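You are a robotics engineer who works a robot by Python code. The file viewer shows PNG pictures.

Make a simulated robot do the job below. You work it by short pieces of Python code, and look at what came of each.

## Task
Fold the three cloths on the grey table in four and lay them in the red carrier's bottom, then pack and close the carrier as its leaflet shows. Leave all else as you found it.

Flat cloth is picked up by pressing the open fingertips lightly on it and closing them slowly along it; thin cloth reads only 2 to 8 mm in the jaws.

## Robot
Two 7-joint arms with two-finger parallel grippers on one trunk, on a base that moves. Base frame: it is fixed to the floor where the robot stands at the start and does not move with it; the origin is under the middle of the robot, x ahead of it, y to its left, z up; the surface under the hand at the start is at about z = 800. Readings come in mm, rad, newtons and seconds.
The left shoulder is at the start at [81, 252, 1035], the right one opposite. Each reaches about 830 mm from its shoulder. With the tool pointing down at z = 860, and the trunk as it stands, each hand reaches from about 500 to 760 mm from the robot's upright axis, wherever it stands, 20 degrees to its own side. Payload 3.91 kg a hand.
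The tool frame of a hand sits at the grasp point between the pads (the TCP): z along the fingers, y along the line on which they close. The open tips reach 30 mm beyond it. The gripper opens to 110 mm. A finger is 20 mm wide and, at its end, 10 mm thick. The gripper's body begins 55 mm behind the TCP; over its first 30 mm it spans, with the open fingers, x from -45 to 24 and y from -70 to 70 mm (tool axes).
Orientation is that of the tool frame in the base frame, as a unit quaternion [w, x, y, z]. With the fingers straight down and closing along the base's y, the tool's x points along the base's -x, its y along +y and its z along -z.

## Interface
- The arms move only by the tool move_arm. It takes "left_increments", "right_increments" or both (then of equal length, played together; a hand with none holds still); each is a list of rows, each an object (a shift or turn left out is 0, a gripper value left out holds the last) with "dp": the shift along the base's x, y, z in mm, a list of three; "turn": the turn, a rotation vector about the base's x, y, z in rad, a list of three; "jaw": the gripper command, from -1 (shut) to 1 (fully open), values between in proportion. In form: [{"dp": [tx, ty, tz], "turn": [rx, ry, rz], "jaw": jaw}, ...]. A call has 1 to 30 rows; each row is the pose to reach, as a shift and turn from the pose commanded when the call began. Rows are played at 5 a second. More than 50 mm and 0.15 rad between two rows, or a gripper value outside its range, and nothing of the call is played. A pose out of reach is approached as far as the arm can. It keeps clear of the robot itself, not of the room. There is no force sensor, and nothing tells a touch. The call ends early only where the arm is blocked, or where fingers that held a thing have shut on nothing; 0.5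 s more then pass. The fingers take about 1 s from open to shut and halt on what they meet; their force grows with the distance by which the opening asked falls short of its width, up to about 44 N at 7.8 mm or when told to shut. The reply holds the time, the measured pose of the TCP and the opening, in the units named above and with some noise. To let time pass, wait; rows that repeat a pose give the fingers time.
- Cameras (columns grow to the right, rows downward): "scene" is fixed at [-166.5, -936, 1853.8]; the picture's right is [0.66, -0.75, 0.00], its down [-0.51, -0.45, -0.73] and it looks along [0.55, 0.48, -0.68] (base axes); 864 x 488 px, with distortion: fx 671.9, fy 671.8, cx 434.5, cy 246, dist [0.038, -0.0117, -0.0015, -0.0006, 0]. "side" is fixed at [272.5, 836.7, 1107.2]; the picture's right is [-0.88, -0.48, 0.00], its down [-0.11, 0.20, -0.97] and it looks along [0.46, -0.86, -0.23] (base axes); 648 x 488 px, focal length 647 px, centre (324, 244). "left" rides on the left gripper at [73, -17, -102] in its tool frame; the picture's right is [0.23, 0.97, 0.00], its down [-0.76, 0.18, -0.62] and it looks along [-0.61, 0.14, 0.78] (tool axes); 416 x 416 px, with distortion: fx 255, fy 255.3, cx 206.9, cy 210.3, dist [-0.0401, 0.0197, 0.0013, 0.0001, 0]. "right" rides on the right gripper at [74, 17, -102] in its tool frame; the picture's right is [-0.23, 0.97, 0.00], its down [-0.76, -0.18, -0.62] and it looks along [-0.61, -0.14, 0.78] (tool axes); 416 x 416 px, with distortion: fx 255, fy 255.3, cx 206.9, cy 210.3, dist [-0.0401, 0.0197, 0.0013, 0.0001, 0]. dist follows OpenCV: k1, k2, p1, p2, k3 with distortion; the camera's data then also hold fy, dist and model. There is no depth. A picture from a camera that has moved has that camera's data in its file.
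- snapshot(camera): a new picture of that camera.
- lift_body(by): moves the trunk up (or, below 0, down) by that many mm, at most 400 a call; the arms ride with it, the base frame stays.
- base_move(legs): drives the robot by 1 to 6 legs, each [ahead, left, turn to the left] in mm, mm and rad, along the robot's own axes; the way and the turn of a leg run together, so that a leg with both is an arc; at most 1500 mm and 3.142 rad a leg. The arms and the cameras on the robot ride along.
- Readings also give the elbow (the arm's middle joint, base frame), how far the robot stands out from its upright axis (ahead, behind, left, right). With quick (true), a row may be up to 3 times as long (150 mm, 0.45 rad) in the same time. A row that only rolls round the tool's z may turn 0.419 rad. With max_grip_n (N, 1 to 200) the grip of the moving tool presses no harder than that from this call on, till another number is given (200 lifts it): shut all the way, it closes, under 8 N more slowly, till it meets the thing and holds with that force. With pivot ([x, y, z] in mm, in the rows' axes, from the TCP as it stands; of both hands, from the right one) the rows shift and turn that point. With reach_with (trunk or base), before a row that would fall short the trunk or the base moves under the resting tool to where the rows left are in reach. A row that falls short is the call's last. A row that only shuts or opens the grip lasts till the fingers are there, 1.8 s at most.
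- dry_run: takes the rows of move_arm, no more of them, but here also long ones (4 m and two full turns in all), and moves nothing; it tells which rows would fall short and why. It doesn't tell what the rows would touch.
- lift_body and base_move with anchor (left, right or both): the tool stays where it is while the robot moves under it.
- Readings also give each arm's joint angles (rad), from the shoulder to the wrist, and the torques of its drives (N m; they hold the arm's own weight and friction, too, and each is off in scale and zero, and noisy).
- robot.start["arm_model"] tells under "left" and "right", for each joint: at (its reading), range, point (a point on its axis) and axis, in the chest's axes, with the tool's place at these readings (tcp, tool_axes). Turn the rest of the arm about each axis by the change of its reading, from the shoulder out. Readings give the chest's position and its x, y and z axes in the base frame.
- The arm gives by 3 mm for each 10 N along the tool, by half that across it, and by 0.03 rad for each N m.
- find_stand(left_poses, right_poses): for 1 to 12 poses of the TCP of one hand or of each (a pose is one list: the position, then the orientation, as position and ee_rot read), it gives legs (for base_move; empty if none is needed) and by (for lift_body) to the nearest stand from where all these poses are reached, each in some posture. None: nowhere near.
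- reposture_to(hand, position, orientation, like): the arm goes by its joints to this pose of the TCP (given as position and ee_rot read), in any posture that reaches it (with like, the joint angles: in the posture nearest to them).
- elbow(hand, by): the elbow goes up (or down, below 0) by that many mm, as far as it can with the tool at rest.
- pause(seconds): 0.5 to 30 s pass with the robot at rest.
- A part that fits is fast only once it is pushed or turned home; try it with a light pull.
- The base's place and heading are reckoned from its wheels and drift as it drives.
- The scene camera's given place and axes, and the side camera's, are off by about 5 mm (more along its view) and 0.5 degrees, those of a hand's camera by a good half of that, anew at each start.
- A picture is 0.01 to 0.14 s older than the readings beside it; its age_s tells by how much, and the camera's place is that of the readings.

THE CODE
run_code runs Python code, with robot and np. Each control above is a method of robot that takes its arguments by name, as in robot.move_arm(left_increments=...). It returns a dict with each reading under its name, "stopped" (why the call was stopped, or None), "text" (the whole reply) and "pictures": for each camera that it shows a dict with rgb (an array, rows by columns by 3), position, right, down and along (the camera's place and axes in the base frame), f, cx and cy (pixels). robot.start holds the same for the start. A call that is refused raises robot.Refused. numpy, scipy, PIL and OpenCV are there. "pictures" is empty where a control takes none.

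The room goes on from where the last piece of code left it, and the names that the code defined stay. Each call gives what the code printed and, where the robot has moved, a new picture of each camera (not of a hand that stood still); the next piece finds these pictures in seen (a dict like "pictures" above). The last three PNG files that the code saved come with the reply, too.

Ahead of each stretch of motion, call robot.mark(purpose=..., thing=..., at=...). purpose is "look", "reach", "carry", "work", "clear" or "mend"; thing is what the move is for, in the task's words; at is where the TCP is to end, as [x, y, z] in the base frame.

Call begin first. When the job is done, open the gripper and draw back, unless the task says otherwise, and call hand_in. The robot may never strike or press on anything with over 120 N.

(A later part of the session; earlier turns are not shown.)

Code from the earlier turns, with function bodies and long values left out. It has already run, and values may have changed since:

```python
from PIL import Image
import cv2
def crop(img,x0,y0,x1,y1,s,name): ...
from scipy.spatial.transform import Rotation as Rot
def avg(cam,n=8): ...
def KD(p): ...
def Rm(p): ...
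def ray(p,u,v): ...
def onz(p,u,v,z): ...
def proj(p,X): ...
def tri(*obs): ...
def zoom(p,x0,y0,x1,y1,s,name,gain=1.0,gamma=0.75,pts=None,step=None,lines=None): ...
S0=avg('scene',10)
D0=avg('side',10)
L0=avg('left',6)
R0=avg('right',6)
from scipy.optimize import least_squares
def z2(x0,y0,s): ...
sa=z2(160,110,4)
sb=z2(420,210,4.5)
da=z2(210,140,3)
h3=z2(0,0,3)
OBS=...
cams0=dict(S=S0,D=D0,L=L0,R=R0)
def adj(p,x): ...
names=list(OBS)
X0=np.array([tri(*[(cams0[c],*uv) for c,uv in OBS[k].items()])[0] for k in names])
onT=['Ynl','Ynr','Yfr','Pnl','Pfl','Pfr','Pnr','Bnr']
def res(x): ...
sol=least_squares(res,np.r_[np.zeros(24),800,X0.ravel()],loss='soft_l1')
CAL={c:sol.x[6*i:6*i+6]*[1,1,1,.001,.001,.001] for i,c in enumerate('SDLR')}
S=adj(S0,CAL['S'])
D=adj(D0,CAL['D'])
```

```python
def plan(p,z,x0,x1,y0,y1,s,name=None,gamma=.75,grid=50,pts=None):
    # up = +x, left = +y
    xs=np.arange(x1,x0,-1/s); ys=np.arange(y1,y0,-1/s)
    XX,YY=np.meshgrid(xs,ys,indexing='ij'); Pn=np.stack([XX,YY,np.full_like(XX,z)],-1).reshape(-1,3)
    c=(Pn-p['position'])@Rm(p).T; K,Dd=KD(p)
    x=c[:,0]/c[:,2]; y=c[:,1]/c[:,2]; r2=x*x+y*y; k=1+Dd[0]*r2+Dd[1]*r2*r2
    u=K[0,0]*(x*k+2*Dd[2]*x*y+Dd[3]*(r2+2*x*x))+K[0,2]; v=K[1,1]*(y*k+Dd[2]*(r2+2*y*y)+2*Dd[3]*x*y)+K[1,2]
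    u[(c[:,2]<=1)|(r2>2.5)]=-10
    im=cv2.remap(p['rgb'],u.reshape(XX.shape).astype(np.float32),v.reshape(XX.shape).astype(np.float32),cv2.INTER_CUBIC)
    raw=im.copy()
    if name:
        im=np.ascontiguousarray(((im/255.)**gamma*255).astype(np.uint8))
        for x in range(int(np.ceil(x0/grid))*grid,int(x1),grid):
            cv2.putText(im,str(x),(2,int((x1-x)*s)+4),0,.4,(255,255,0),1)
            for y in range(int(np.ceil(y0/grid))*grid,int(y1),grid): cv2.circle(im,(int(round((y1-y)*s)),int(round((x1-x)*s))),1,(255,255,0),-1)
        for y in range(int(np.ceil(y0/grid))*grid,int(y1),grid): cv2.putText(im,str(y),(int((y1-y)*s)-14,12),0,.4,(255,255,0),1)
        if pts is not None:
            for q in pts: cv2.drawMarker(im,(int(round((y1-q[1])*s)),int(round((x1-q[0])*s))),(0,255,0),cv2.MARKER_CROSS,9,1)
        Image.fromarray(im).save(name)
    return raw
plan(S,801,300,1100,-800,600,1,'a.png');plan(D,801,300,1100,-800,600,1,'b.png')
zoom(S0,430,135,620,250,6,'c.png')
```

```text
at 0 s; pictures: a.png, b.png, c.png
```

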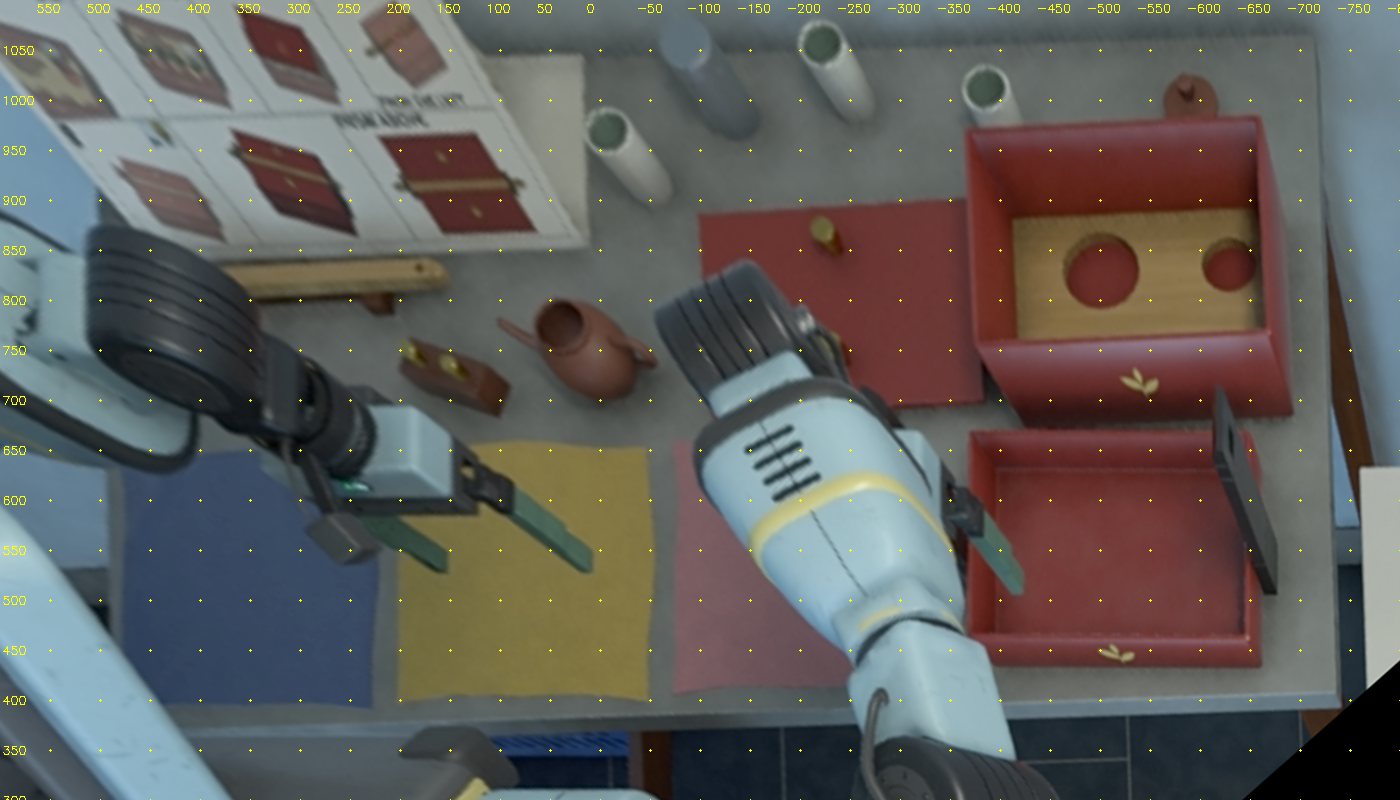

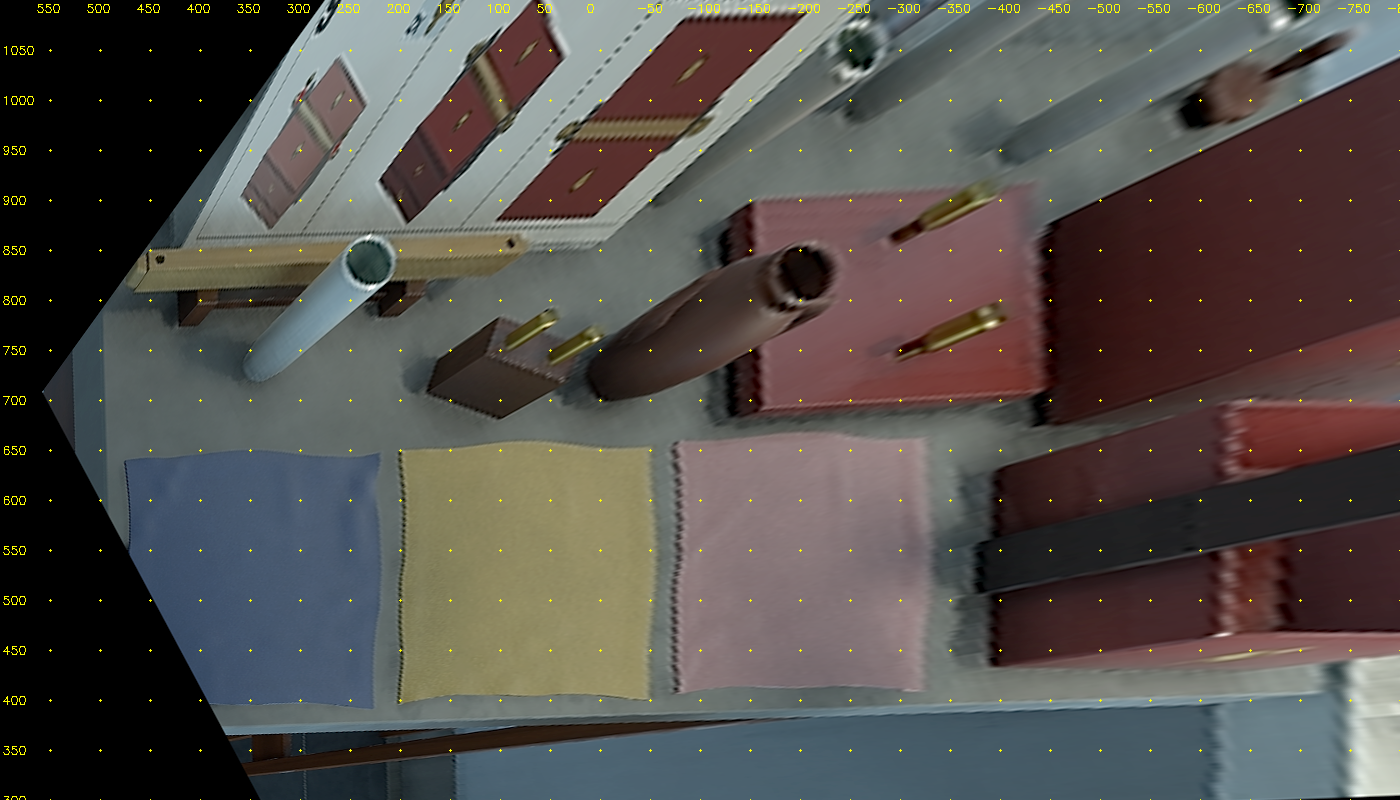

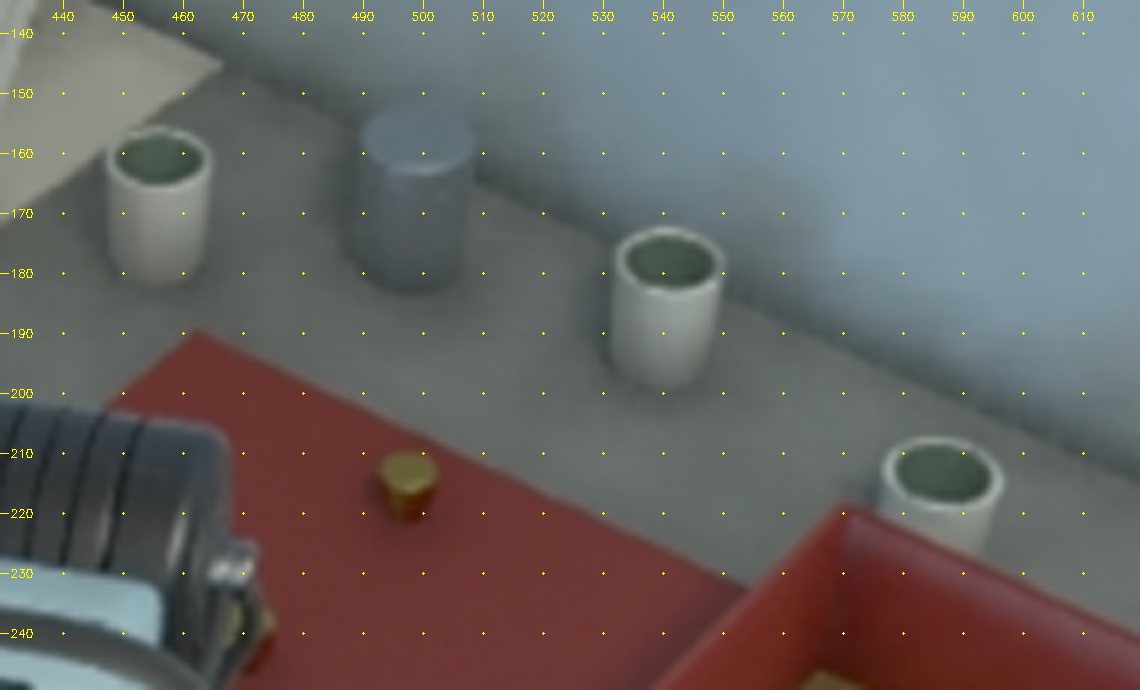

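```python
AM=robot.start['arm_model']
def fk(hand,q,cp,cR,full=False):
    m=AM[hand]; R=np.eye(3); t=np.zeros(3); pts=[]; axs=[]
    for i in range(7):
        a=np.array(m['axis'][i]); a=a/np.linalg.norm(a); p=np.array(m['point'][i])
        pts.append(R@p+t); axs.append(R@a)
        Ri=Rot.from_rotvec(a*(q[i]-m['at'][i])).as_matrix()
        t=R@(p-Ri@p)+t; R=R@Ri
    pos=cp+cR@(R@np.array(m['tcp'])+t); Rt=cR@R@np.array(m['tool_axes']).T
    if full: return pos,Rt,np.array([cp+cR@p for p in pts]),np.array([cR@a for a in axs])
    return pos,Rt
ST=robot.start
def chest(st): return np.array(st['chest position'],float),np.array(st['chest axes'],float).T
for h in('left','right'): print(fk(h,ST[h+'_joint angles'],*chest(ST),True)[2], fk(h,ST[h+'_joint angles'],*chest(ST))[0])
RD=np.diag([-1.,1,-1])
def ori(yaw=0,tilt=(0,0,0)): return Rot.from_rotvec(np.radians(tilt)).as_matrix()@Rot.from_euler('z',yaw,degrees=True).as_matrix()@RD
def quat(R): x,y,z,w=Rot.from_matrix(R).as_quat(); return [float(w),float(x),float(y),float(z)]
def q2R(q): return Rot.from_quat([q[1],q[2],q[3],q[0]]).as_matrix()
def pose(p,R): return [float(a) for a in p]+quat(R)
def fs(**k):
    r=robot.find_stand(**k); print(r['text'][:400])
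fs(left_poses=[pose([534,-114,830],ori(-90)),pose([534,-114,960],ori(-90)),pose([640,-114,835],ori(-90))],right_poses=[pose([534,-284,830],ori(90)),pose([534,-284,960],ori(90)),pose([640,-284,835],ori(90))])
fs(left_poses=[pose([526,161,830],ori(-90)),pose([526,161,960],ori(-90)),pose([640,161,835],ori(-90))],right_poses=[pose([526,-9,830],ori(90)),pose([526,-9,960],ori(90)),pose([640,-9,835],ori(90))])
fs(left_poses=[pose([518,435,830],ori(-90)),pose([518,435,960],ori(-90)),pose([640,435,835],ori(-90))],right_poses=[pose([518,265,830],ori(90)),pose([518,265,960],ori(90)),pose([640,265,835],ori(90))])
fs(right_poses=[pose([532,-528,840],ori(0)),pose([532,-528,1100],ori(0))])
fs(right_poses=[pose([986,-592,850],ori(0)),pose([510,-528,950],ori(0))])
fs(right_poses=[pose([986,-592,850],ori(0))])
fs(left_poses=[pose([990,-135,860],ori(0))])
```

```text
[[  81.5  181.9 1035.4]
 [  81.5  251.9 1035.4]
 [ 176.9  251.7 1064.9]
 [ 398.2  221.5 1137.8]
 [ 425.9  125.2 1160.6]
 [ 423.8  -81.5 1190.3]
 [ 423.9  -81.7 1135.3]] [ 424.   -81.9 1000.4]
[[  81.5 -182.1 1035.4]
 [  81.5 -252.1 1035.4]
 [  85.3 -344.5 1072.9]
 [ 123.3 -556.6 1166.7]
 [ 222.2 -535.2 1184.6]
 [ 406.9 -438.2 1195.6]
 [ 406.5 -438.6 1140.6]] [ 405.7 -439.5 1005.6]
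legs: [[150.0, -75.0, 0.0]]
by: 0.0
legs: [[150.0, 75.0, 0.0], [0.0, 0.0, 0.262]]
by: 0.0
legs: [[225.0, 150.0, 0.0], [0.0, 0.0, 0.262]]
by: 100.0
legs: [[75.0, -75.0, 0.0]]
by: 0.0
legs: None
by: None
legs: [[300.0, -375.0, 0.0], [0.0, 0.0, 0.524]]
by: 100.0
legs: [[225.0, -225.0, 0.0], [0.0, 0.0, -1.047]]
by: 100.0
at 0 s; pictures: scene, side
```

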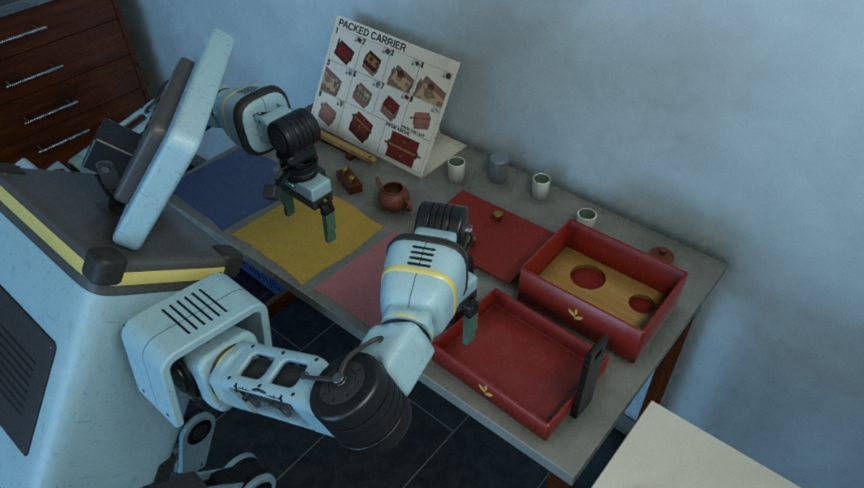

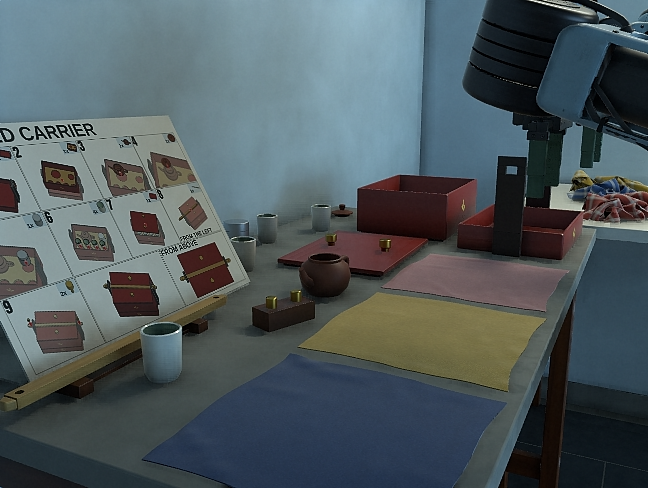

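```python
zoom(S0,0,230,420,488,3,'a.png',gain=1.3,gamma=.6)
zoom(D0,440,200,648,488,3.5,'b.png',gain=1.3,gamma=.6)
Lc=adj(L0,CAL['L']); Rc=adj(R0,CAL['R'])
print('left leg foot',onz(Lc,339,67,0),onz(Lc,333,76,0),' right leg foot',onz(Rc,146,63,0),onz(Rc,150,73,0))
print('table edge',onz(Lc,0,14,800),onz(Lc,410,107,800),onz(Rc,0,149,800),onz(Rc,410,26,800))
print('corner',onz(S,573,478,800),onz(S,726,264,800),'white',onz(S,652,401,800))
```

```text
left leg foot [402.5 435.7   0. ] [436.7 429.5   0. ]  right leg foot [ 434.5 -687.     0. ] [ 471.  -684.5    0. ]
table edge [ 398.  -293.1  800. ] [382.2 153.4 800. ] [ 409.  -719.1  800. ] [ 390.4 -229.4  800. ]
corner [ 406.6 -735.5  800. ] [1065.8 -710.8  800. ] white [ 631.7 -761.5  800. ]
at 0 s; pictures: a.png, b.png
```

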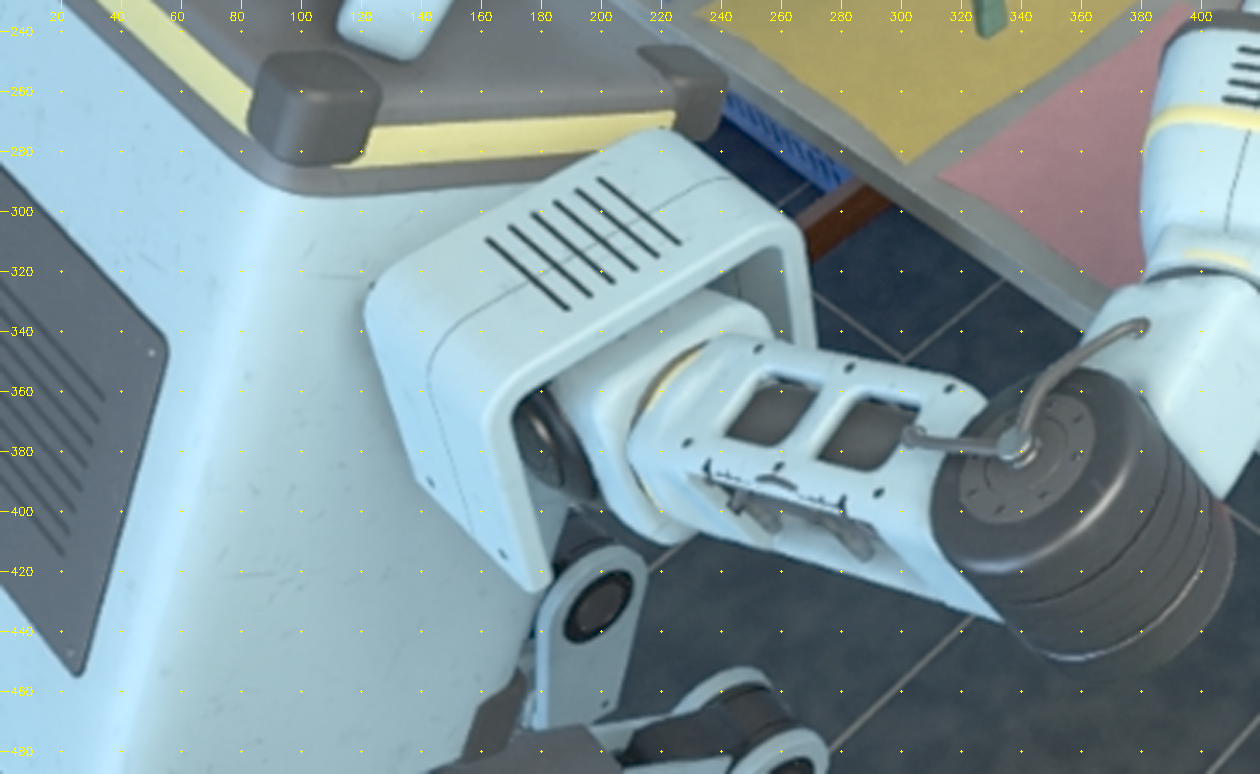

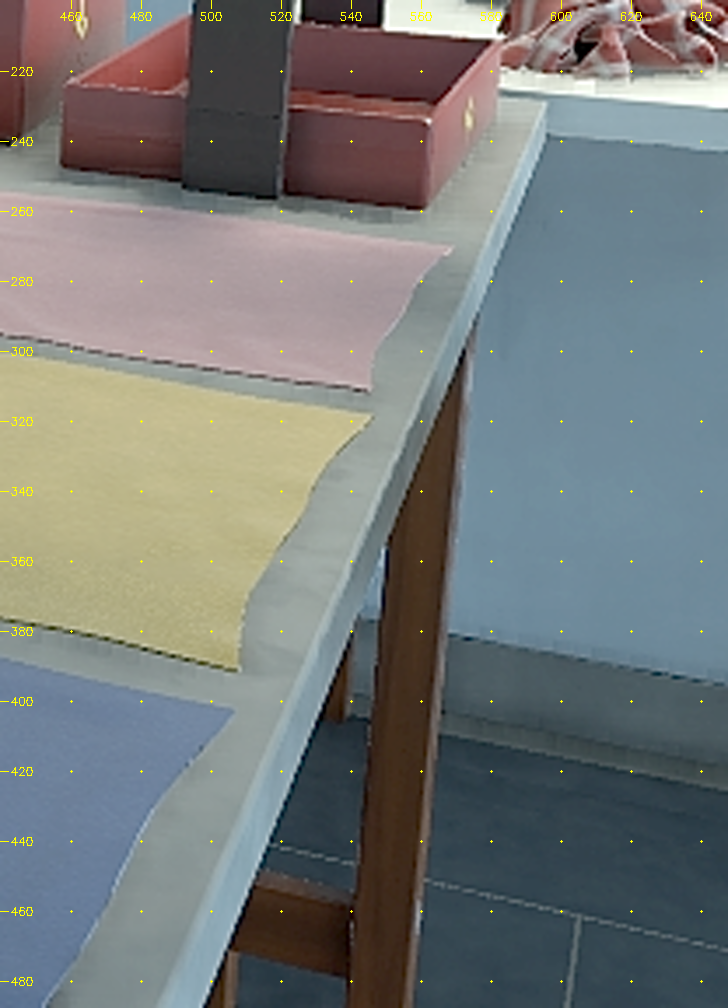

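```python
def ony(p,u,v,y):
    o,d=ray(p,u,v); return o+d*(y-o[1])/d[1]
def onx(p,u,v,x):
    o,d=ray(p,u,v); return o+d*(x-o[0])/d[0]
for y in(-50,-90): print('hip',ony(S,200,432,y),'knee',ony(S,262,490,y))
print('chest corner',ony(S,238,255,-170),ony(S,238,255,-140))
def ik(hand,p,R,q0,cp,cR,w=0.5):
    m=AM[hand]; lo,hi=np.array(m['range']).T; q0=np.clip(np.array(q0,float),lo+.02,hi-.02)
    def f(q):
        a,B=fk(hand,q,cp,cR); return np.r_[a-p,200*Rot.from_matrix(B@R.T).as_rotvec(),w*(q-q0)]
    s=least_squares(f,q0,bounds=(lo+.01,hi-.01),max_nfev=60); e=f(s.x)
    return s.x,np.linalg.norm(e[:3]),np.linalg.norm(e[3:6])/200
CMD={h:[np.array(ST[h+'_position'],float),q2R(ST[h+'_ee_rot'])] for h in('left','right')}
def row(h,p,R,jaw=None):
    r=dict(dp=[float(a) for a in np.array(p,float)-CMD[h][0]],turn=[float(a) for a in Rot.from_matrix(R@CMD[h][1].T).as_rotvec()])
    if jaw is not None: r['jaw']=float(jaw)
    return r
def dry(**k):
    r=robot.dry_run(**{h+'_increments':[row(h,p,R) for p,R in v] for h,v in k.items()}); print(r['text']); return r
r=dry(left=[([526,161,900],ori(-90)),([526,161,830],ori(-90)),([526,161,965],ori(-90)),([640,161,835],ori(-90))],right=[([526,-9,900],ori(90)),([526,-9,830],ori(90)),([526,-9,965],ori(90)),([640,-9,835],ori(90))])
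r=dry(left=[([534,-114,900],ori(-90)),([534,-114,830],ori(-90)),([534,-114,965],ori(-90)),([420,-114,835],ori(-90))],right=[([534,-284,900],ori(90)),([534,-284,830],ori(90)),([534,-284,965],ori(90)),([420,-284,835],ori(90))])
print(r.keys())
```

```text
hip [ 86.1 -50.  600.3] knee [167.5 -50.  229.6]
hip [ 74.6 -90.  657.1] knee [152.3 -90.  303.1]
chest corner [ 214.8 -170.  1099.2] [ 229.8 -140.  1069.5]
right hand would fall short: row 1, 2, 3, 4 (row 1: joint 2 at its end (1 is at the shoulder); short by 127.0 mm and 0.436 rad; the last pose is in reach with the trunk moved by -100.0 mm; with reach_with the robot looks for a place from which the rows are in reach)
every row is in reach
dict_keys(['stopped', 'text', 'every row is in reach', 'pictures'])
at 0 s; pictures: scene, side
```

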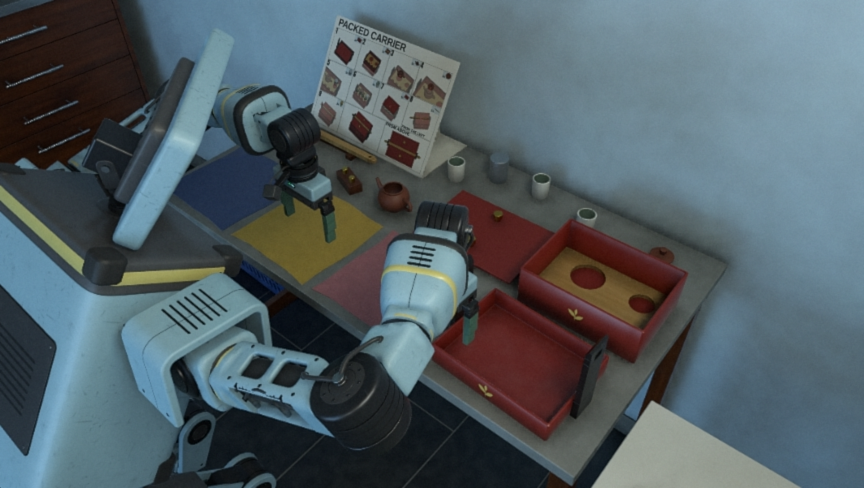

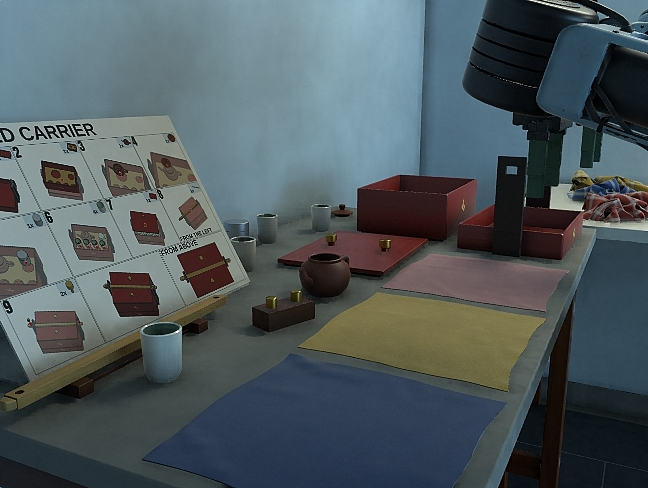

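```python
print(robot.snapshot(camera='side').keys())
a=onz(D,*da(846,343),800.5); b=onz(D,*da(931,349),800.5); print('L upright foot',a,b)
for X,Y in[(864,48),(950,51),(890,76),(922,77),(889,103),(921,105)]: print(ony(D,*da(X,Y),-381))
print('R upright foot',onz(S,*sb(700,941),800.5),onz(S,*sb(678,925),800.5),onz(S,*sb(770,860),800.5))
for X,Y in[(772,650),(848,567),(787,679),(817,622)]: print(ony(S,*sb(X,Y),-674))
pL,RL=CMD['left']
def box(c0,c1):
    import itertools
    V=np.array(list(itertools.product(*zip(c0,c1)))); E=[(i,j) for i in range(8) for j in range(i) if np.sum(V[i]!=V[j])==1]; return [V[[i,j]] for i,j in E]
ln=[proj(S,pL+e@RL.T) for e in box([-45,-70,-85],[24,70,-55])+box([-10,55,0],[10,65,30])+box([-10,-65,0],[10,-55,30])]
pts=proj(S,pL+np.array([[73,-17,-102],[93,-17,-102],[113,-17,-102],[73,-17,-122],[73,-17,-142],[0,0,-135],[0,0,-190]])@RL.T)
zoom(S0,250,100,350,250,7,'a.png',lines=ln,pts=pts)
pR,RR=CMD['right']
ln=[proj(D,pL+e@RL.T) for e in box([-45,-70,-85],[24,70,-55])+box([-10,55,0],[10,65,30])+box([-10,-65,0],[10,-55,30])]+[proj(D,pR+e@RR.T) for e in box([-10,55,0],[10,65,30])+box([-10,-65,0],[10,-55,30])]
zoom(D0,450,0,648,210,5,'b.png',lines=ln,pts=proj(D,pL+np.array([[73,-17,-102],[93,-17,-102],[113,-17,-102]])@RL.T))
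```

```text
dict_keys(['stopped', 'text', 'taken', 'pictures'])
L upright foot [ 557.3 -375.7  800.5] [ 506.2 -385.4  800.5]
[ 558.5 -381.   987.2]
[ 506.6 -381.   987.8]
[ 541.5 -381.   970.8]
[ 522.2 -381.   971.2]
[ 541.1 -381.   954.2]
[ 521.6 -381.   954.1]
R upright foot [ 506.1 -676.1  800.5] [ 506.5 -665.5  800.5] [ 557.5 -676.8  800.5]
[ 511.1 -674.   980.8]
[ 564.6 -674.   978.9]
[ 532.8 -674.   942.6]
[ 548.  -674.   962.1]
at 0 s; pictures: a.png, b.png
```

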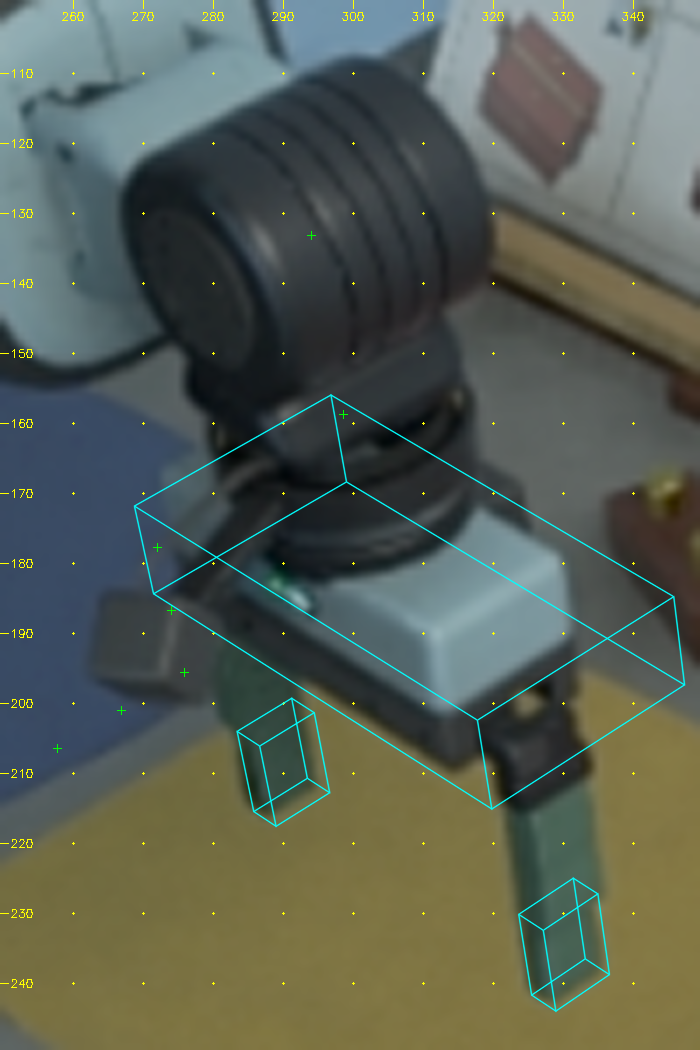

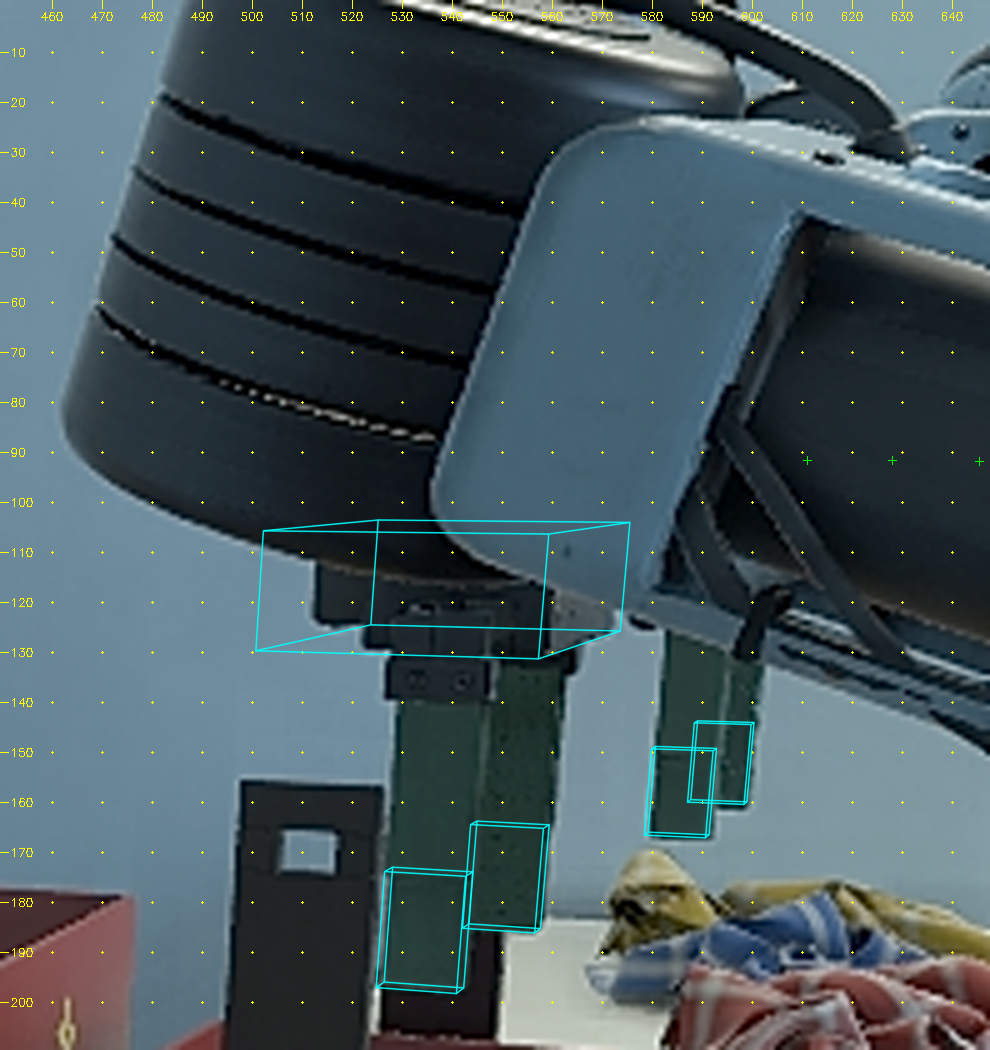

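```python
from scipy.spatial.transform import Slerp
JAW={'left':110.,'right':110.}
LOG=[]
def tcp_from_tip(T,R): return np.array(T,float)-30*R[:,2]
def plan_path(way,v=40,w=0.12,blend=30,ease=True,jv=22):
    # way: {hand:[(p,R,opening or None[,speed]),...]} equal lengths
    H=list(way); n=len(way[H[0]])
    N={h:[(CMD[h][0],CMD[h][1],JAW[h])] for h in H}; V=[]
    for i in range(n):
        vv=v
        for h in H:
            e=way[h][i]; p=N[h][-1][0] if e[0] is None else np.array(e[0],float); R=N[h][-1][1] if e[1] is None else e[1]
            N[h].append((p,R,N[h][-1][2] if len(e)<3 or e[2] is None else float(e[2])))
            if len(e)>3: vv=e[3]
        V.append(vv)
    def seg(h,i,t):
        a,b=N[h][i],N[h][i+1]; rv=Rot.from_matrix(b[1]@a[1].T).as_rotvec()
        return a[0]+(b[0]-a[0])*t, Rot.from_rotvec(rv*t).as_matrix()@a[1], a[2]+(b[2]-a[2])*t
    T=[];Ln=[]
    for i in range(n):
        d=max(np.linalg.norm(N[h][i+1][0]-N[h][i][0]) for h in H); an=max(np.linalg.norm(Rot.from_matrix(N[h][i+1][1]@N[h][i][1].T).as_rotvec()) for h in H)
        dj=max(abs(N[h][i+1][2]-N[h][i][2]) for h in H)
        T.append(max(d/V[i],an/w,dj/jv,1e-3)); Ln.append(max(d,1e-6))
    t0=np.r_[0,np.cumsum(T)]; tot=t0[-1]
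    def at(h,t):
        i=min(np.searchsorted(t0,t,'right')-1,n-1)
        for k in(i,i+1):
            if 0<k<n and blend>0:
                ba=min(.45,blend/Ln[k-1])*T[k-1]; bb=min(.45,blend/Ln[k])*T[k]
                if t0[k]-ba<=t<=t0[k]+bb:
                    u=(t-(t0[k]-ba))/ba*.5 if t<t0[k] else .5+(t-t0[k])/bb*.5
                    A=seg(h,k-1,1-ba/T[k-1]*(1-u)); B=seg(h,k,bb/T[k]*u)
                    rv=Rot.from_matrix(B[1]@A[1].T).as_rotvec()
                    return A[0]+(B[0]-A[0])*u,Rot.from_rotvec(rv*u).as_matrix()@A[1],seg(h,i,(t-t0[i])/T[i])[2]
        return seg(h,i,(t-t0[i])/T[i])
    m=max(1,int(np.ceil(tot+(1 if ease and tot>2 else 0)-1e-6)))
    ww=np.ones(m)
    if ease and m>3: ww[0]=ww[-1]=.5
    ts=np.cumsum(ww)/ww.sum()*tot
    return {h:[at(h,min(t,tot)) for t in ts] for h in H}
def sync(r):
    global ST
    ST=r; LOG.append({k:v for k,v in r.items() if k!='pictures'})
def meas(h): return np.array(ST[h+'_position'],float),q2R(ST[h+'_ee_rot'])
def show(hs=('left','right')):
    for h in hs:
        p,R=meas(h); print(h,'at',p,'err',p-CMD[h][0],'rot err(mrad)',1000*Rot.from_matrix(R@CMD[h][1].T).as_rotvec(),'open',ST[h+'_gripper_width'],'q',np.round(ST[h+'_joint angles'],2).tolist(),'tq',ST[h+'_joint torques'])
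def play(P,hold=0,quiet=False,**kw):
    H=list(P); P={h:list(P[h])+[P[h][-1]]*hold for h in H}; n=len(P[H[0]]); k=int(np.ceil(n/30)); cuts=np.linspace(0,n,k+1).round().astype(int)
    for a,b in zip(cuts[:-1],cuts[1:]):
        rows={}
        for h in H:
            rows[h+'_increments']=[]; last=JAW[h]
            for p,R,j in P[h][a:b]:
                if abs(j-last)>1e-6: rows[h+'_increments'].append(row(h,p,R,np.clip(j/55-1,-1,1))); last=j
                else: rows[h+'_increments'].append(row(h,p,R))
        r=robot.move_arm(**rows,**kw); sync(r)
        bad=r['stopped'] or 'short' in r['text']
        for h in H: CMD[h]=[np.array(P[h][b-1][0]),P[h][b-1][1]]; JAW[h]=P[h][b-1][2]
        if bad:
            print('!!',r['text']); raise RuntimeError('stopped')
    if not quiet: print('rows',n,'clock',r['clock'],'chest',r['chest position']); show(H)
    return r
def go(hold=0,v=40,w=.12,blend=30,ease=True,jv=22,quiet=False,grip=None,**way):
    kw={} if grip is None else dict(max_grip_n=grip)
    return play(plan_path(way,v,w,blend,ease,jv),hold,quiet,**kw)
def dryp(v=60,w=.25,blend=30,**way):
    P=plan_path(way,v,w,blend,False,1e3); n=len(next(iter(P.values()))); idx=np.unique(np.linspace(0,n-1,min(n,30)).round().astype(int))
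    r=robot.dry_run(**{h+'_increments':[row(h,*P[h][i][:2]) for i in idx] for h in P}); print('dry',len(idx),r['text'])
    if not r.get('every row is in reach'): print({h:[tuple(np.round(P[h][i][0]).astype(int).tolist()) for i in idx] for h in P})
    return r
def lay(xs,y,z0,yaw,L=102,drag=35,tilt=38,zend=15,top=18):
    # tip path from hanging at xs toward -x
    out=[]
    for d,hh,tl in[(0,L+top,0),(20,L-8,6),(55,L*.62,18),(95,L*.33,30),(L+drag,zend,tilt)]:
        R=ori(yaw,(0,-tl,0)); out.append((tcp_from_tip([xs-d,y,z0+hh],R),R,None))
    return out
print(ori(-90,(0,-38,0))[:,2])
def fold1(cx,y,yaw): return [([cx,y,900],ori(yaw),50),([cx,y,831],ori(yaw),50),([cx+20,y,900],ori(yaw),0)]+lay(cx+70,y,801,yaw)
dryp(left=fold1(534,-110,-90),right=fold1(534,-286,-90))
dryp(left=fold1(534,-110,-90),right=fold1(534,-270,90))
```

```text
[ 0.6  0.  -0.8]
dry 14 left hand would fall short: row 10, 11 (row 10: the arm would meet the robot's body; short by 31.0 mm and 0.0 rad; another posture of the arm reaches the last pose; with reach_with the robot looks for a place from which the rows are in reach)
{'left': [(441, -86, 986), (457, -90, 971), (473, -94, 956), (490, -98, 941), (506, -103, 926), (522, -107, 911), (533, -110, 884), (536, -110, 846), (551, -110, 885), (583, -110, 929), (587, -110, 932), (544, -110, 896), (499, -110, 865), (449, -110, 840)], 'right': [(425, -417, 990), (444, -394, 974), (463, -371, 959), (482, -348, 943), (501, -326, 927), (520, -303, 912), (533, -287, 885), (536, -286, 846), (551, -286, 885), (583, -286, 929), (587, -286, 932), (544, -286, 896), (499, -286, 865), (449, -286, 840)]}
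dry 14 left hand would fall short: row 10, 11 (row 10: the arm would meet the robot's body; short by 31.0 mm and 0.0 rad; another posture of the arm reaches the last pose; with reach_with the robot looks for a place from which the rows are in reach)
{'left': [(441, -86, 986), (457, -90, 971), (473, -94, 956), (489, -98, 941), (506, -103, 926), (522, -107, 911), (533, -110, 885), (536, -110, 846), (551, -110, 885), (583, -110, 929), (587, -110, 932), (544, -110, 896), (499, -110, 865), (449, -110, 840)], 'right': [(425, -414, 990), (444, -389, 974), (463, -364, 959), (482, -339, 943), (501, -314, 927), (520, -289, 912), (533, -272, 885), (536, -270, 846), (551, -270, 885), (583, -270, 929), (587, -270, 932), (544, -270, 896), (499, -270, 865), (449, -270, 840)]}
at 0 s; pictures: scene, side
```

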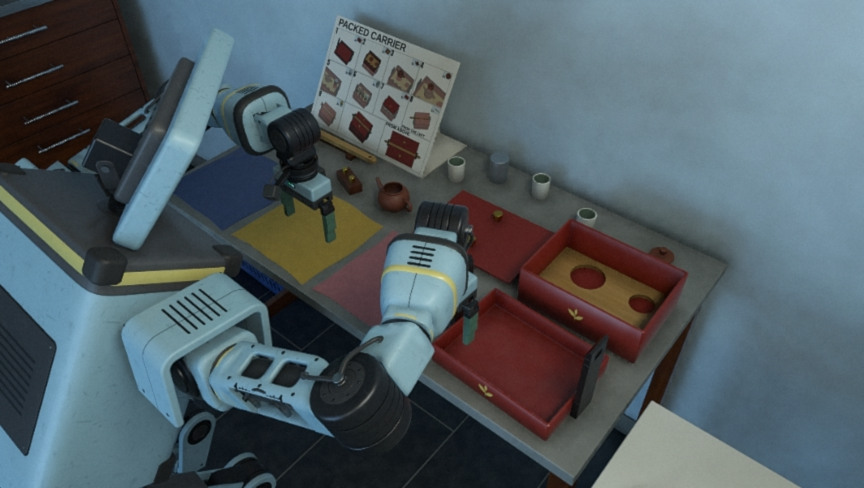

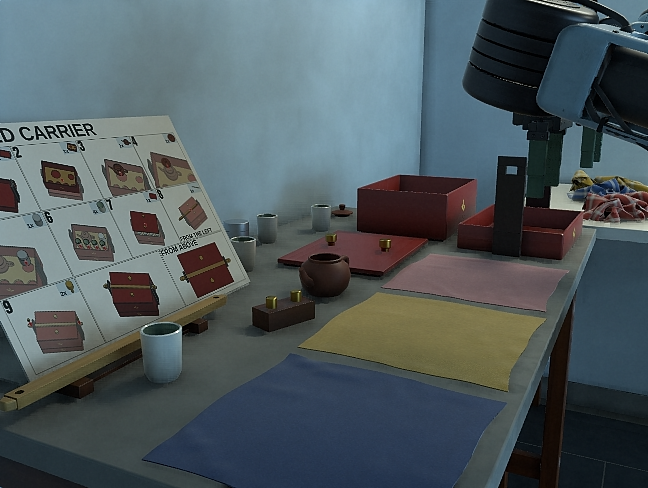

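```python
def fold1(cx,y,yaw,dx=35): return [([cx-15,y,960],ori(yaw),50),([cx,y,880],ori(yaw),50),([cx,y,831],ori(yaw),50),([cx+10,y,900],ori(yaw),0)]+lay(cx+dx,y,801,yaw,drag=28)
r=dryp(v=30,left=fold1(534,-108,-90),right=fold1(534,-288,-90))
```

```text
dry 22 right hand would fall short: row 22 (row 22: joint 4, 7 at its end (1 is at the shoulder); short by 22.0 mm and 0.07 rad; the last pose is in reach with the trunk moved by 100.0 mm; with reach_with the robot looks for a place from which the rows are in reach)
{'left': [(439, -85, 994), (453, -89, 988), (467, -93, 982), (481, -97, 976), (495, -101, 970), (509, -105, 964), (519, -107, 949), (526, -108, 923), (531, -108, 895), (534, -108, 866), (535, -108, 844), (537, -108, 855), (542, -108, 882), (550, -108, 910), (561, -108, 935), (560, -108, 941), (539, -108, 920), (518, -108, 903), (494, -108, 885), (471, -108, 869), (446, -108, 854), (421, -108, 840)], 'right': [(423, -417, 999), (439, -394, 992), (456, -372, 985), (473, -349, 978), (490, -326, 972), (507, -304, 964), (519, -291, 949), (526, -288, 923), (531, -288, 895), (534, -288, 866), (535, -288, 844), (537, -288, 855), (542, -288, 882), (550, -288, 910), (561, -288, 935), (560, -288, 941), (539, -288, 920), (518, -288, 903), (494, -288, 885), (471, -288, 869), (446, -288, 854), (421, -288, 840)]}
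at 0 s; pictures: scene, side
```

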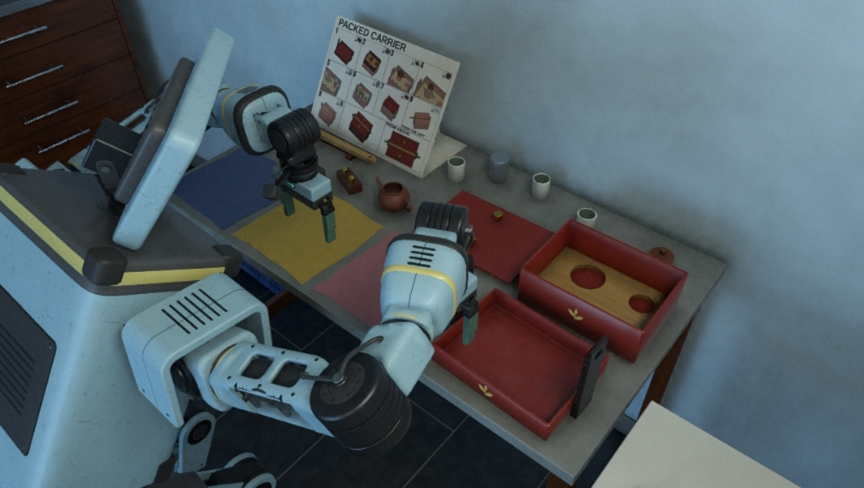

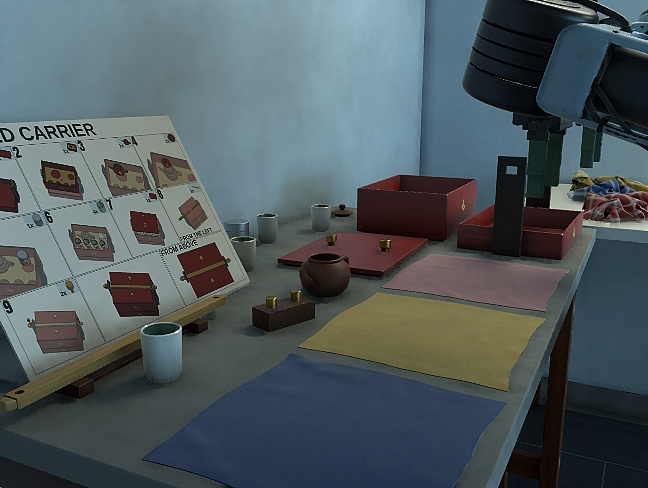

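```python
def fold1(cx,y,yaw,dx=45,tilt=30,drag=20):
    l=lay(cx+dx,y,801,yaw,drag=drag,tilt=tilt)
    l=[(tcp_from_tip(tip,R),R,None) for tip,R in [(np.array([cx+dx-d,y,801+hh]),ori(yaw,(0,-tl*tilt,0))) for d,hh,tl in[(0,115,0),(20,94,.15),(55,63,.45),(90,36,.8),(102+drag,13,1)]]]
    e=l[-1]
    return [([cx-15,y,960],ori(yaw),50),([cx,y,880],ori(yaw),50),([cx,y,831],ori(yaw),50),([cx+10,y,900],ori(yaw),0)]+l+[(e[0]-40*e[1][:,2],e[1],20),(e[0]+[10,0,100],ori(yaw),20)]
r=dryp(v=30,left=fold1(534,-108,-90),right=fold1(534,-288,-90))
r=dryp(v=30,left=fold1(534,-108,-90),right=fold1(534,-270,90))
```

```text
dry 25 left hand would fall short: row 15 (row 15: the arm would meet the robot's body; short by 15.0 mm and 0.0 rad; another posture of the arm reaches the last pose; with reach_with the robot looks for a place from which the rows are in reach)
{'left': [(439, -85, 994), (453, -89, 988), (468, -94, 982), (482, -98, 976), (496, -102, 970), (510, -105, 963), (520, -108, 946), (527, -108, 919), (532, -108, 891), (534, -108, 861), (535, -108, 844), (538, -108, 860), (544, -108, 888), (555, -108, 915), (571, -108, 935), (565, -108, 932), (542, -108, 913), (519, -108, 895), (495, -108, 878), (471, -108, 861), (448, -108, 847), (430, -108, 860), (429, -108, 887), (440, -108, 913), (452, -108, 940)], 'right': [(423, -416, 999), (440, -393, 992), (457, -370, 985), (474, -347, 978), (492, -325, 971), (508, -303, 963), (520, -290, 946), (527, -288, 919), (532, -288, 891), (534, -288, 861), (535, -288, 844), (538, -288, 860), (544, -288, 888), (555, -288, 915), (571, -288, 935), (565, -288, 932), (542, -288, 913), (519, -288, 895), (495, -288, 878), (471, -288, 861), (448, -288, 847), (430, -288, 860), (429, -288, 887), (440, -288, 913), (452, -288, 940)]}
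dry 26 left hand would fall short: row 16 (row 16: the arm would meet the robot's body; short by 16.0 mm and 0.0 rad; another posture of the arm reaches the last pose; with reach_with the robot looks for a place from which the rows are in reach)
{'left': [(438, -85, 995), (451, -89, 989), (464, -92, 984), (477, -96, 978), (490, -100, 972), (503, -104, 967), (515, -107, 958), (523, -108, 937), (528, -108, 909), (533, -108, 883), (534, -108, 852), (536, -108, 846), (539, -108, 867), (546, -108, 894), (559, -108, 920), (572, -108, 937), (560, -108, 928), (539, -108, 910), (516, -108, 893), (492, -108, 876), (469, -108, 859), (446, -108, 846), (430, -108, 862), (429, -108, 888), (440, -108, 914), (452, -108, 940)], 'right': [(421, -416, 999), (437, -392, 993), (453, -369, 987), (468, -345, 980), (484, -322, 974), (500, -299, 968), (514, -279, 958), (523, -270, 937), (528, -270, 909), (533, -270, 883), (534, -270, 852), (536, -270, 846), (539, -270, 867), (546, -270, 894), (559, -270, 920), (572, -270, 937), (560, -270, 928), (539, -270, 910), (516, -270, 893), (492, -270, 876), (469, -270, 859), (446, -270, 846), (430, -270, 862), (429, -270, 888), (440, -270, 914), (452, -270, 940)]}
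at 0 s; pictures: scene, side
```

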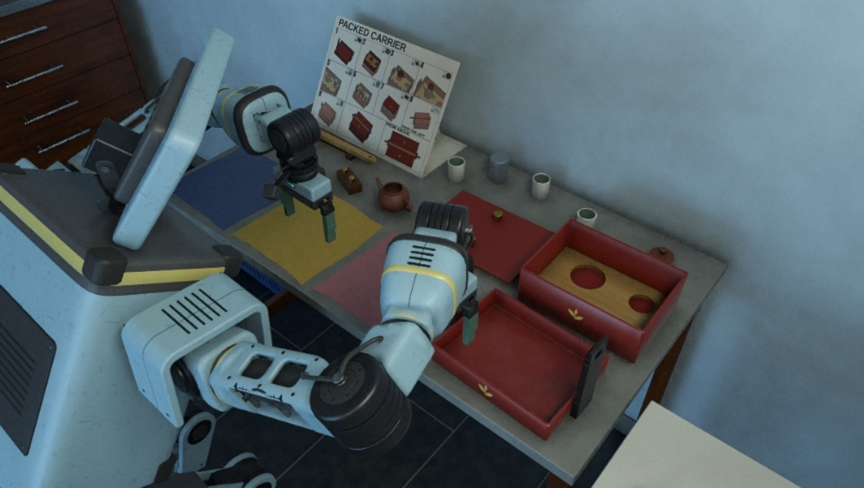

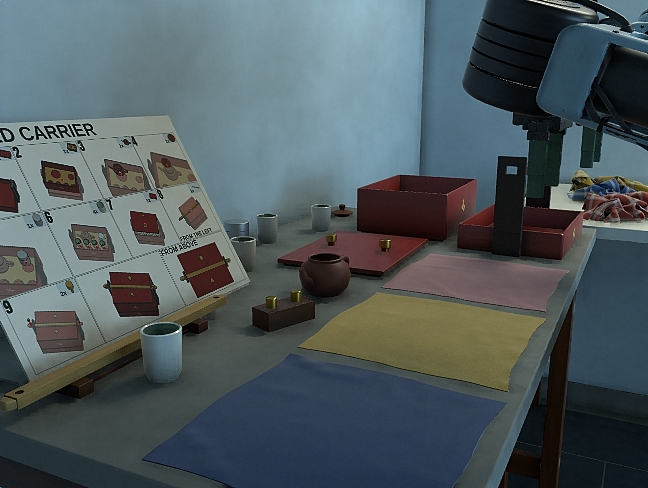

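```python
robot.mark(purpose='reach',thing='pink cloth',at=[536,-198,831])
go(left=[([521,-108,965],ori(-80),55),([536,-108,868],ori(-90),52)],right=[([505,-296,985],ori(-80),55),([536,-288,868],ori(-90),52)],v=36,w=.14,blend=40)
```

```text
rows 15 clock 3.5 chest [64.8, -0.1, 1046.5]
left at [ 535.8 -107.9  867.6] err [-0.2  0.1 -0.4] rot err(mrad) [ 1.4  1.4 -1.4] open 52.0 q [2.19, -0.15, -1.54, 1.08, 1.59, -1.61, -0.34] tq [18.35, 1.01, 7.51, -0.55, -0.19, -0.04, -0.11]
right at [ 536.  -288.   867.9] err [ 0.   0.  -0.1] rot err(mrad) [ 1.4  4.2 -2.8] open 52.0 q [-0.37, 2.4, 0.76, 1.75, 1.98, -1.17, 2.31] tq [16.98, 2.79, 7.98, -4.17, 0.04, -0.12, 0.01]
at 4 s; pictures: scene, right, left, side
```

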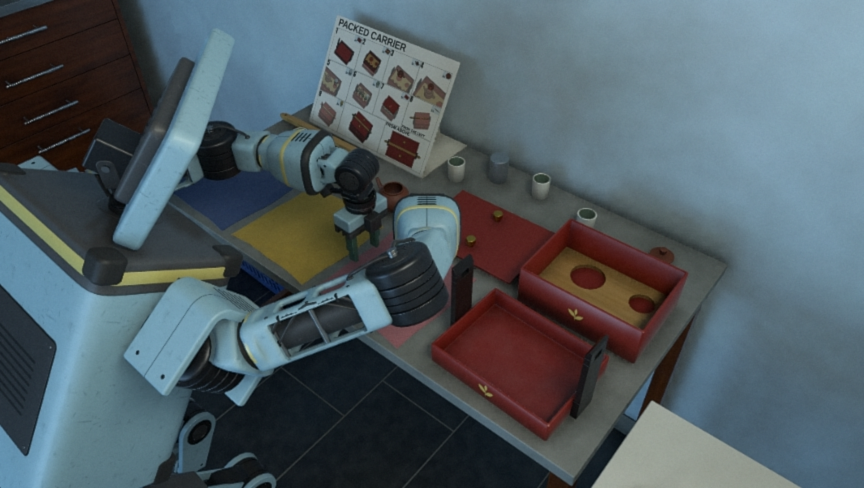

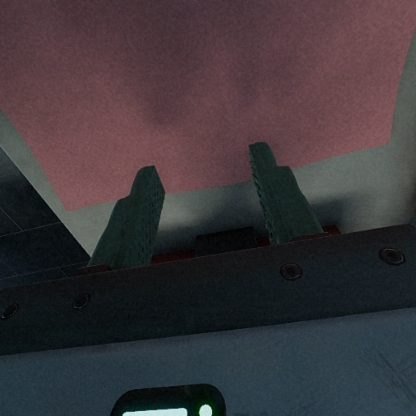

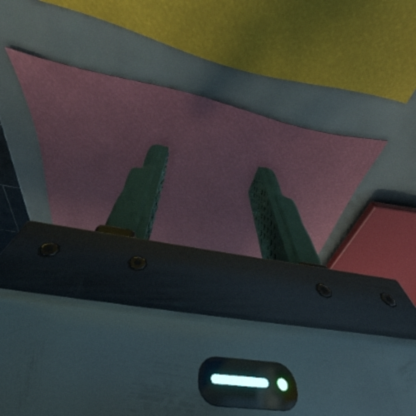

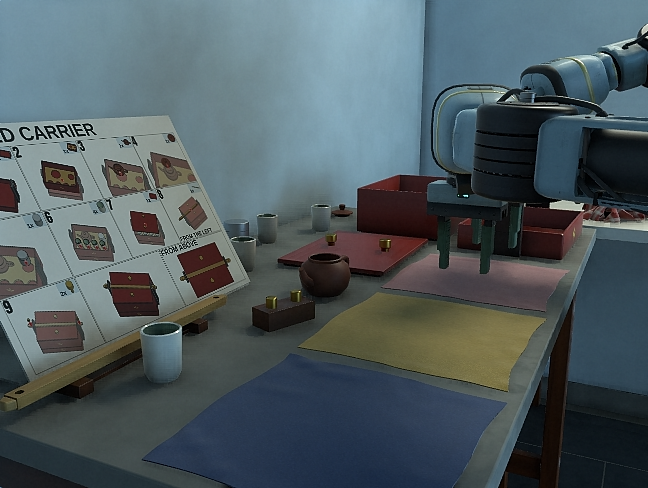

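```python
def cs(n=6): return adj(avg('scene',n),CAL['S'])
def cd(n=6): return adj(avg('side',n),CAL['D'])
def ch(h,n=5):
    ims=[];ps=[];Rs=[]
    for i in range(n):
        p=robot.snapshot(camera=h)['pictures'][h]; ims.append(p['rgb'].astype(float)); ps.append(p['position']); Rs.append(Rm(p))
    p=dict(p); p['f32']=np.mean(ims,0); p['rgb']=np.clip(p['f32'],0,255).astype(np.uint8); p['position']=np.mean(ps,0)
    p['right'],p['down'],p['along']=Rot.from_matrix(Rs).mean().as_matrix(); p['hand']=h; p['cmd']=(CMD[h][0].copy(),CMD[h][1].copy()); p['jaw']=ST[h+'_gripper_width']; p['pstd']=np.std(ps,0); return p
S1=cs(8);D1=cd(8);L1=ch('left');R1=ch('right')
print(L1['pstd'],L1['position'],(L1['position']-meas('left')[0])@meas('left')[1])
def fing(p,Rt,w): return [p+e@Rt.T for e in box([-10,w/2,10],[10,w/2+10,30])+box([-10,-w/2-10,10],[10,-w/2,30])]
zoom(L1,0,0,416,280,3,'a.png',gain=1.5,lines=[proj(L1,e) for e in fing(*meas('left'),52)])
zoom(R1,0,0,416,280,3,'b.png',gain=1.5,lines=[proj(R1,e) for e in fing(*meas('right'),52)])
zoom(D1,410,170,550,300,7,'c.png',lines=[proj(D1,e) for e in fing(*meas('right'),52)+fing(*meas('left'),52)])
```

```text
[0. 0. 0.] [518.4 -35.2 970.1] [  72.8  -17.6 -102.4]
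at 4 s; pictures: a.png, b.png, c.png
```

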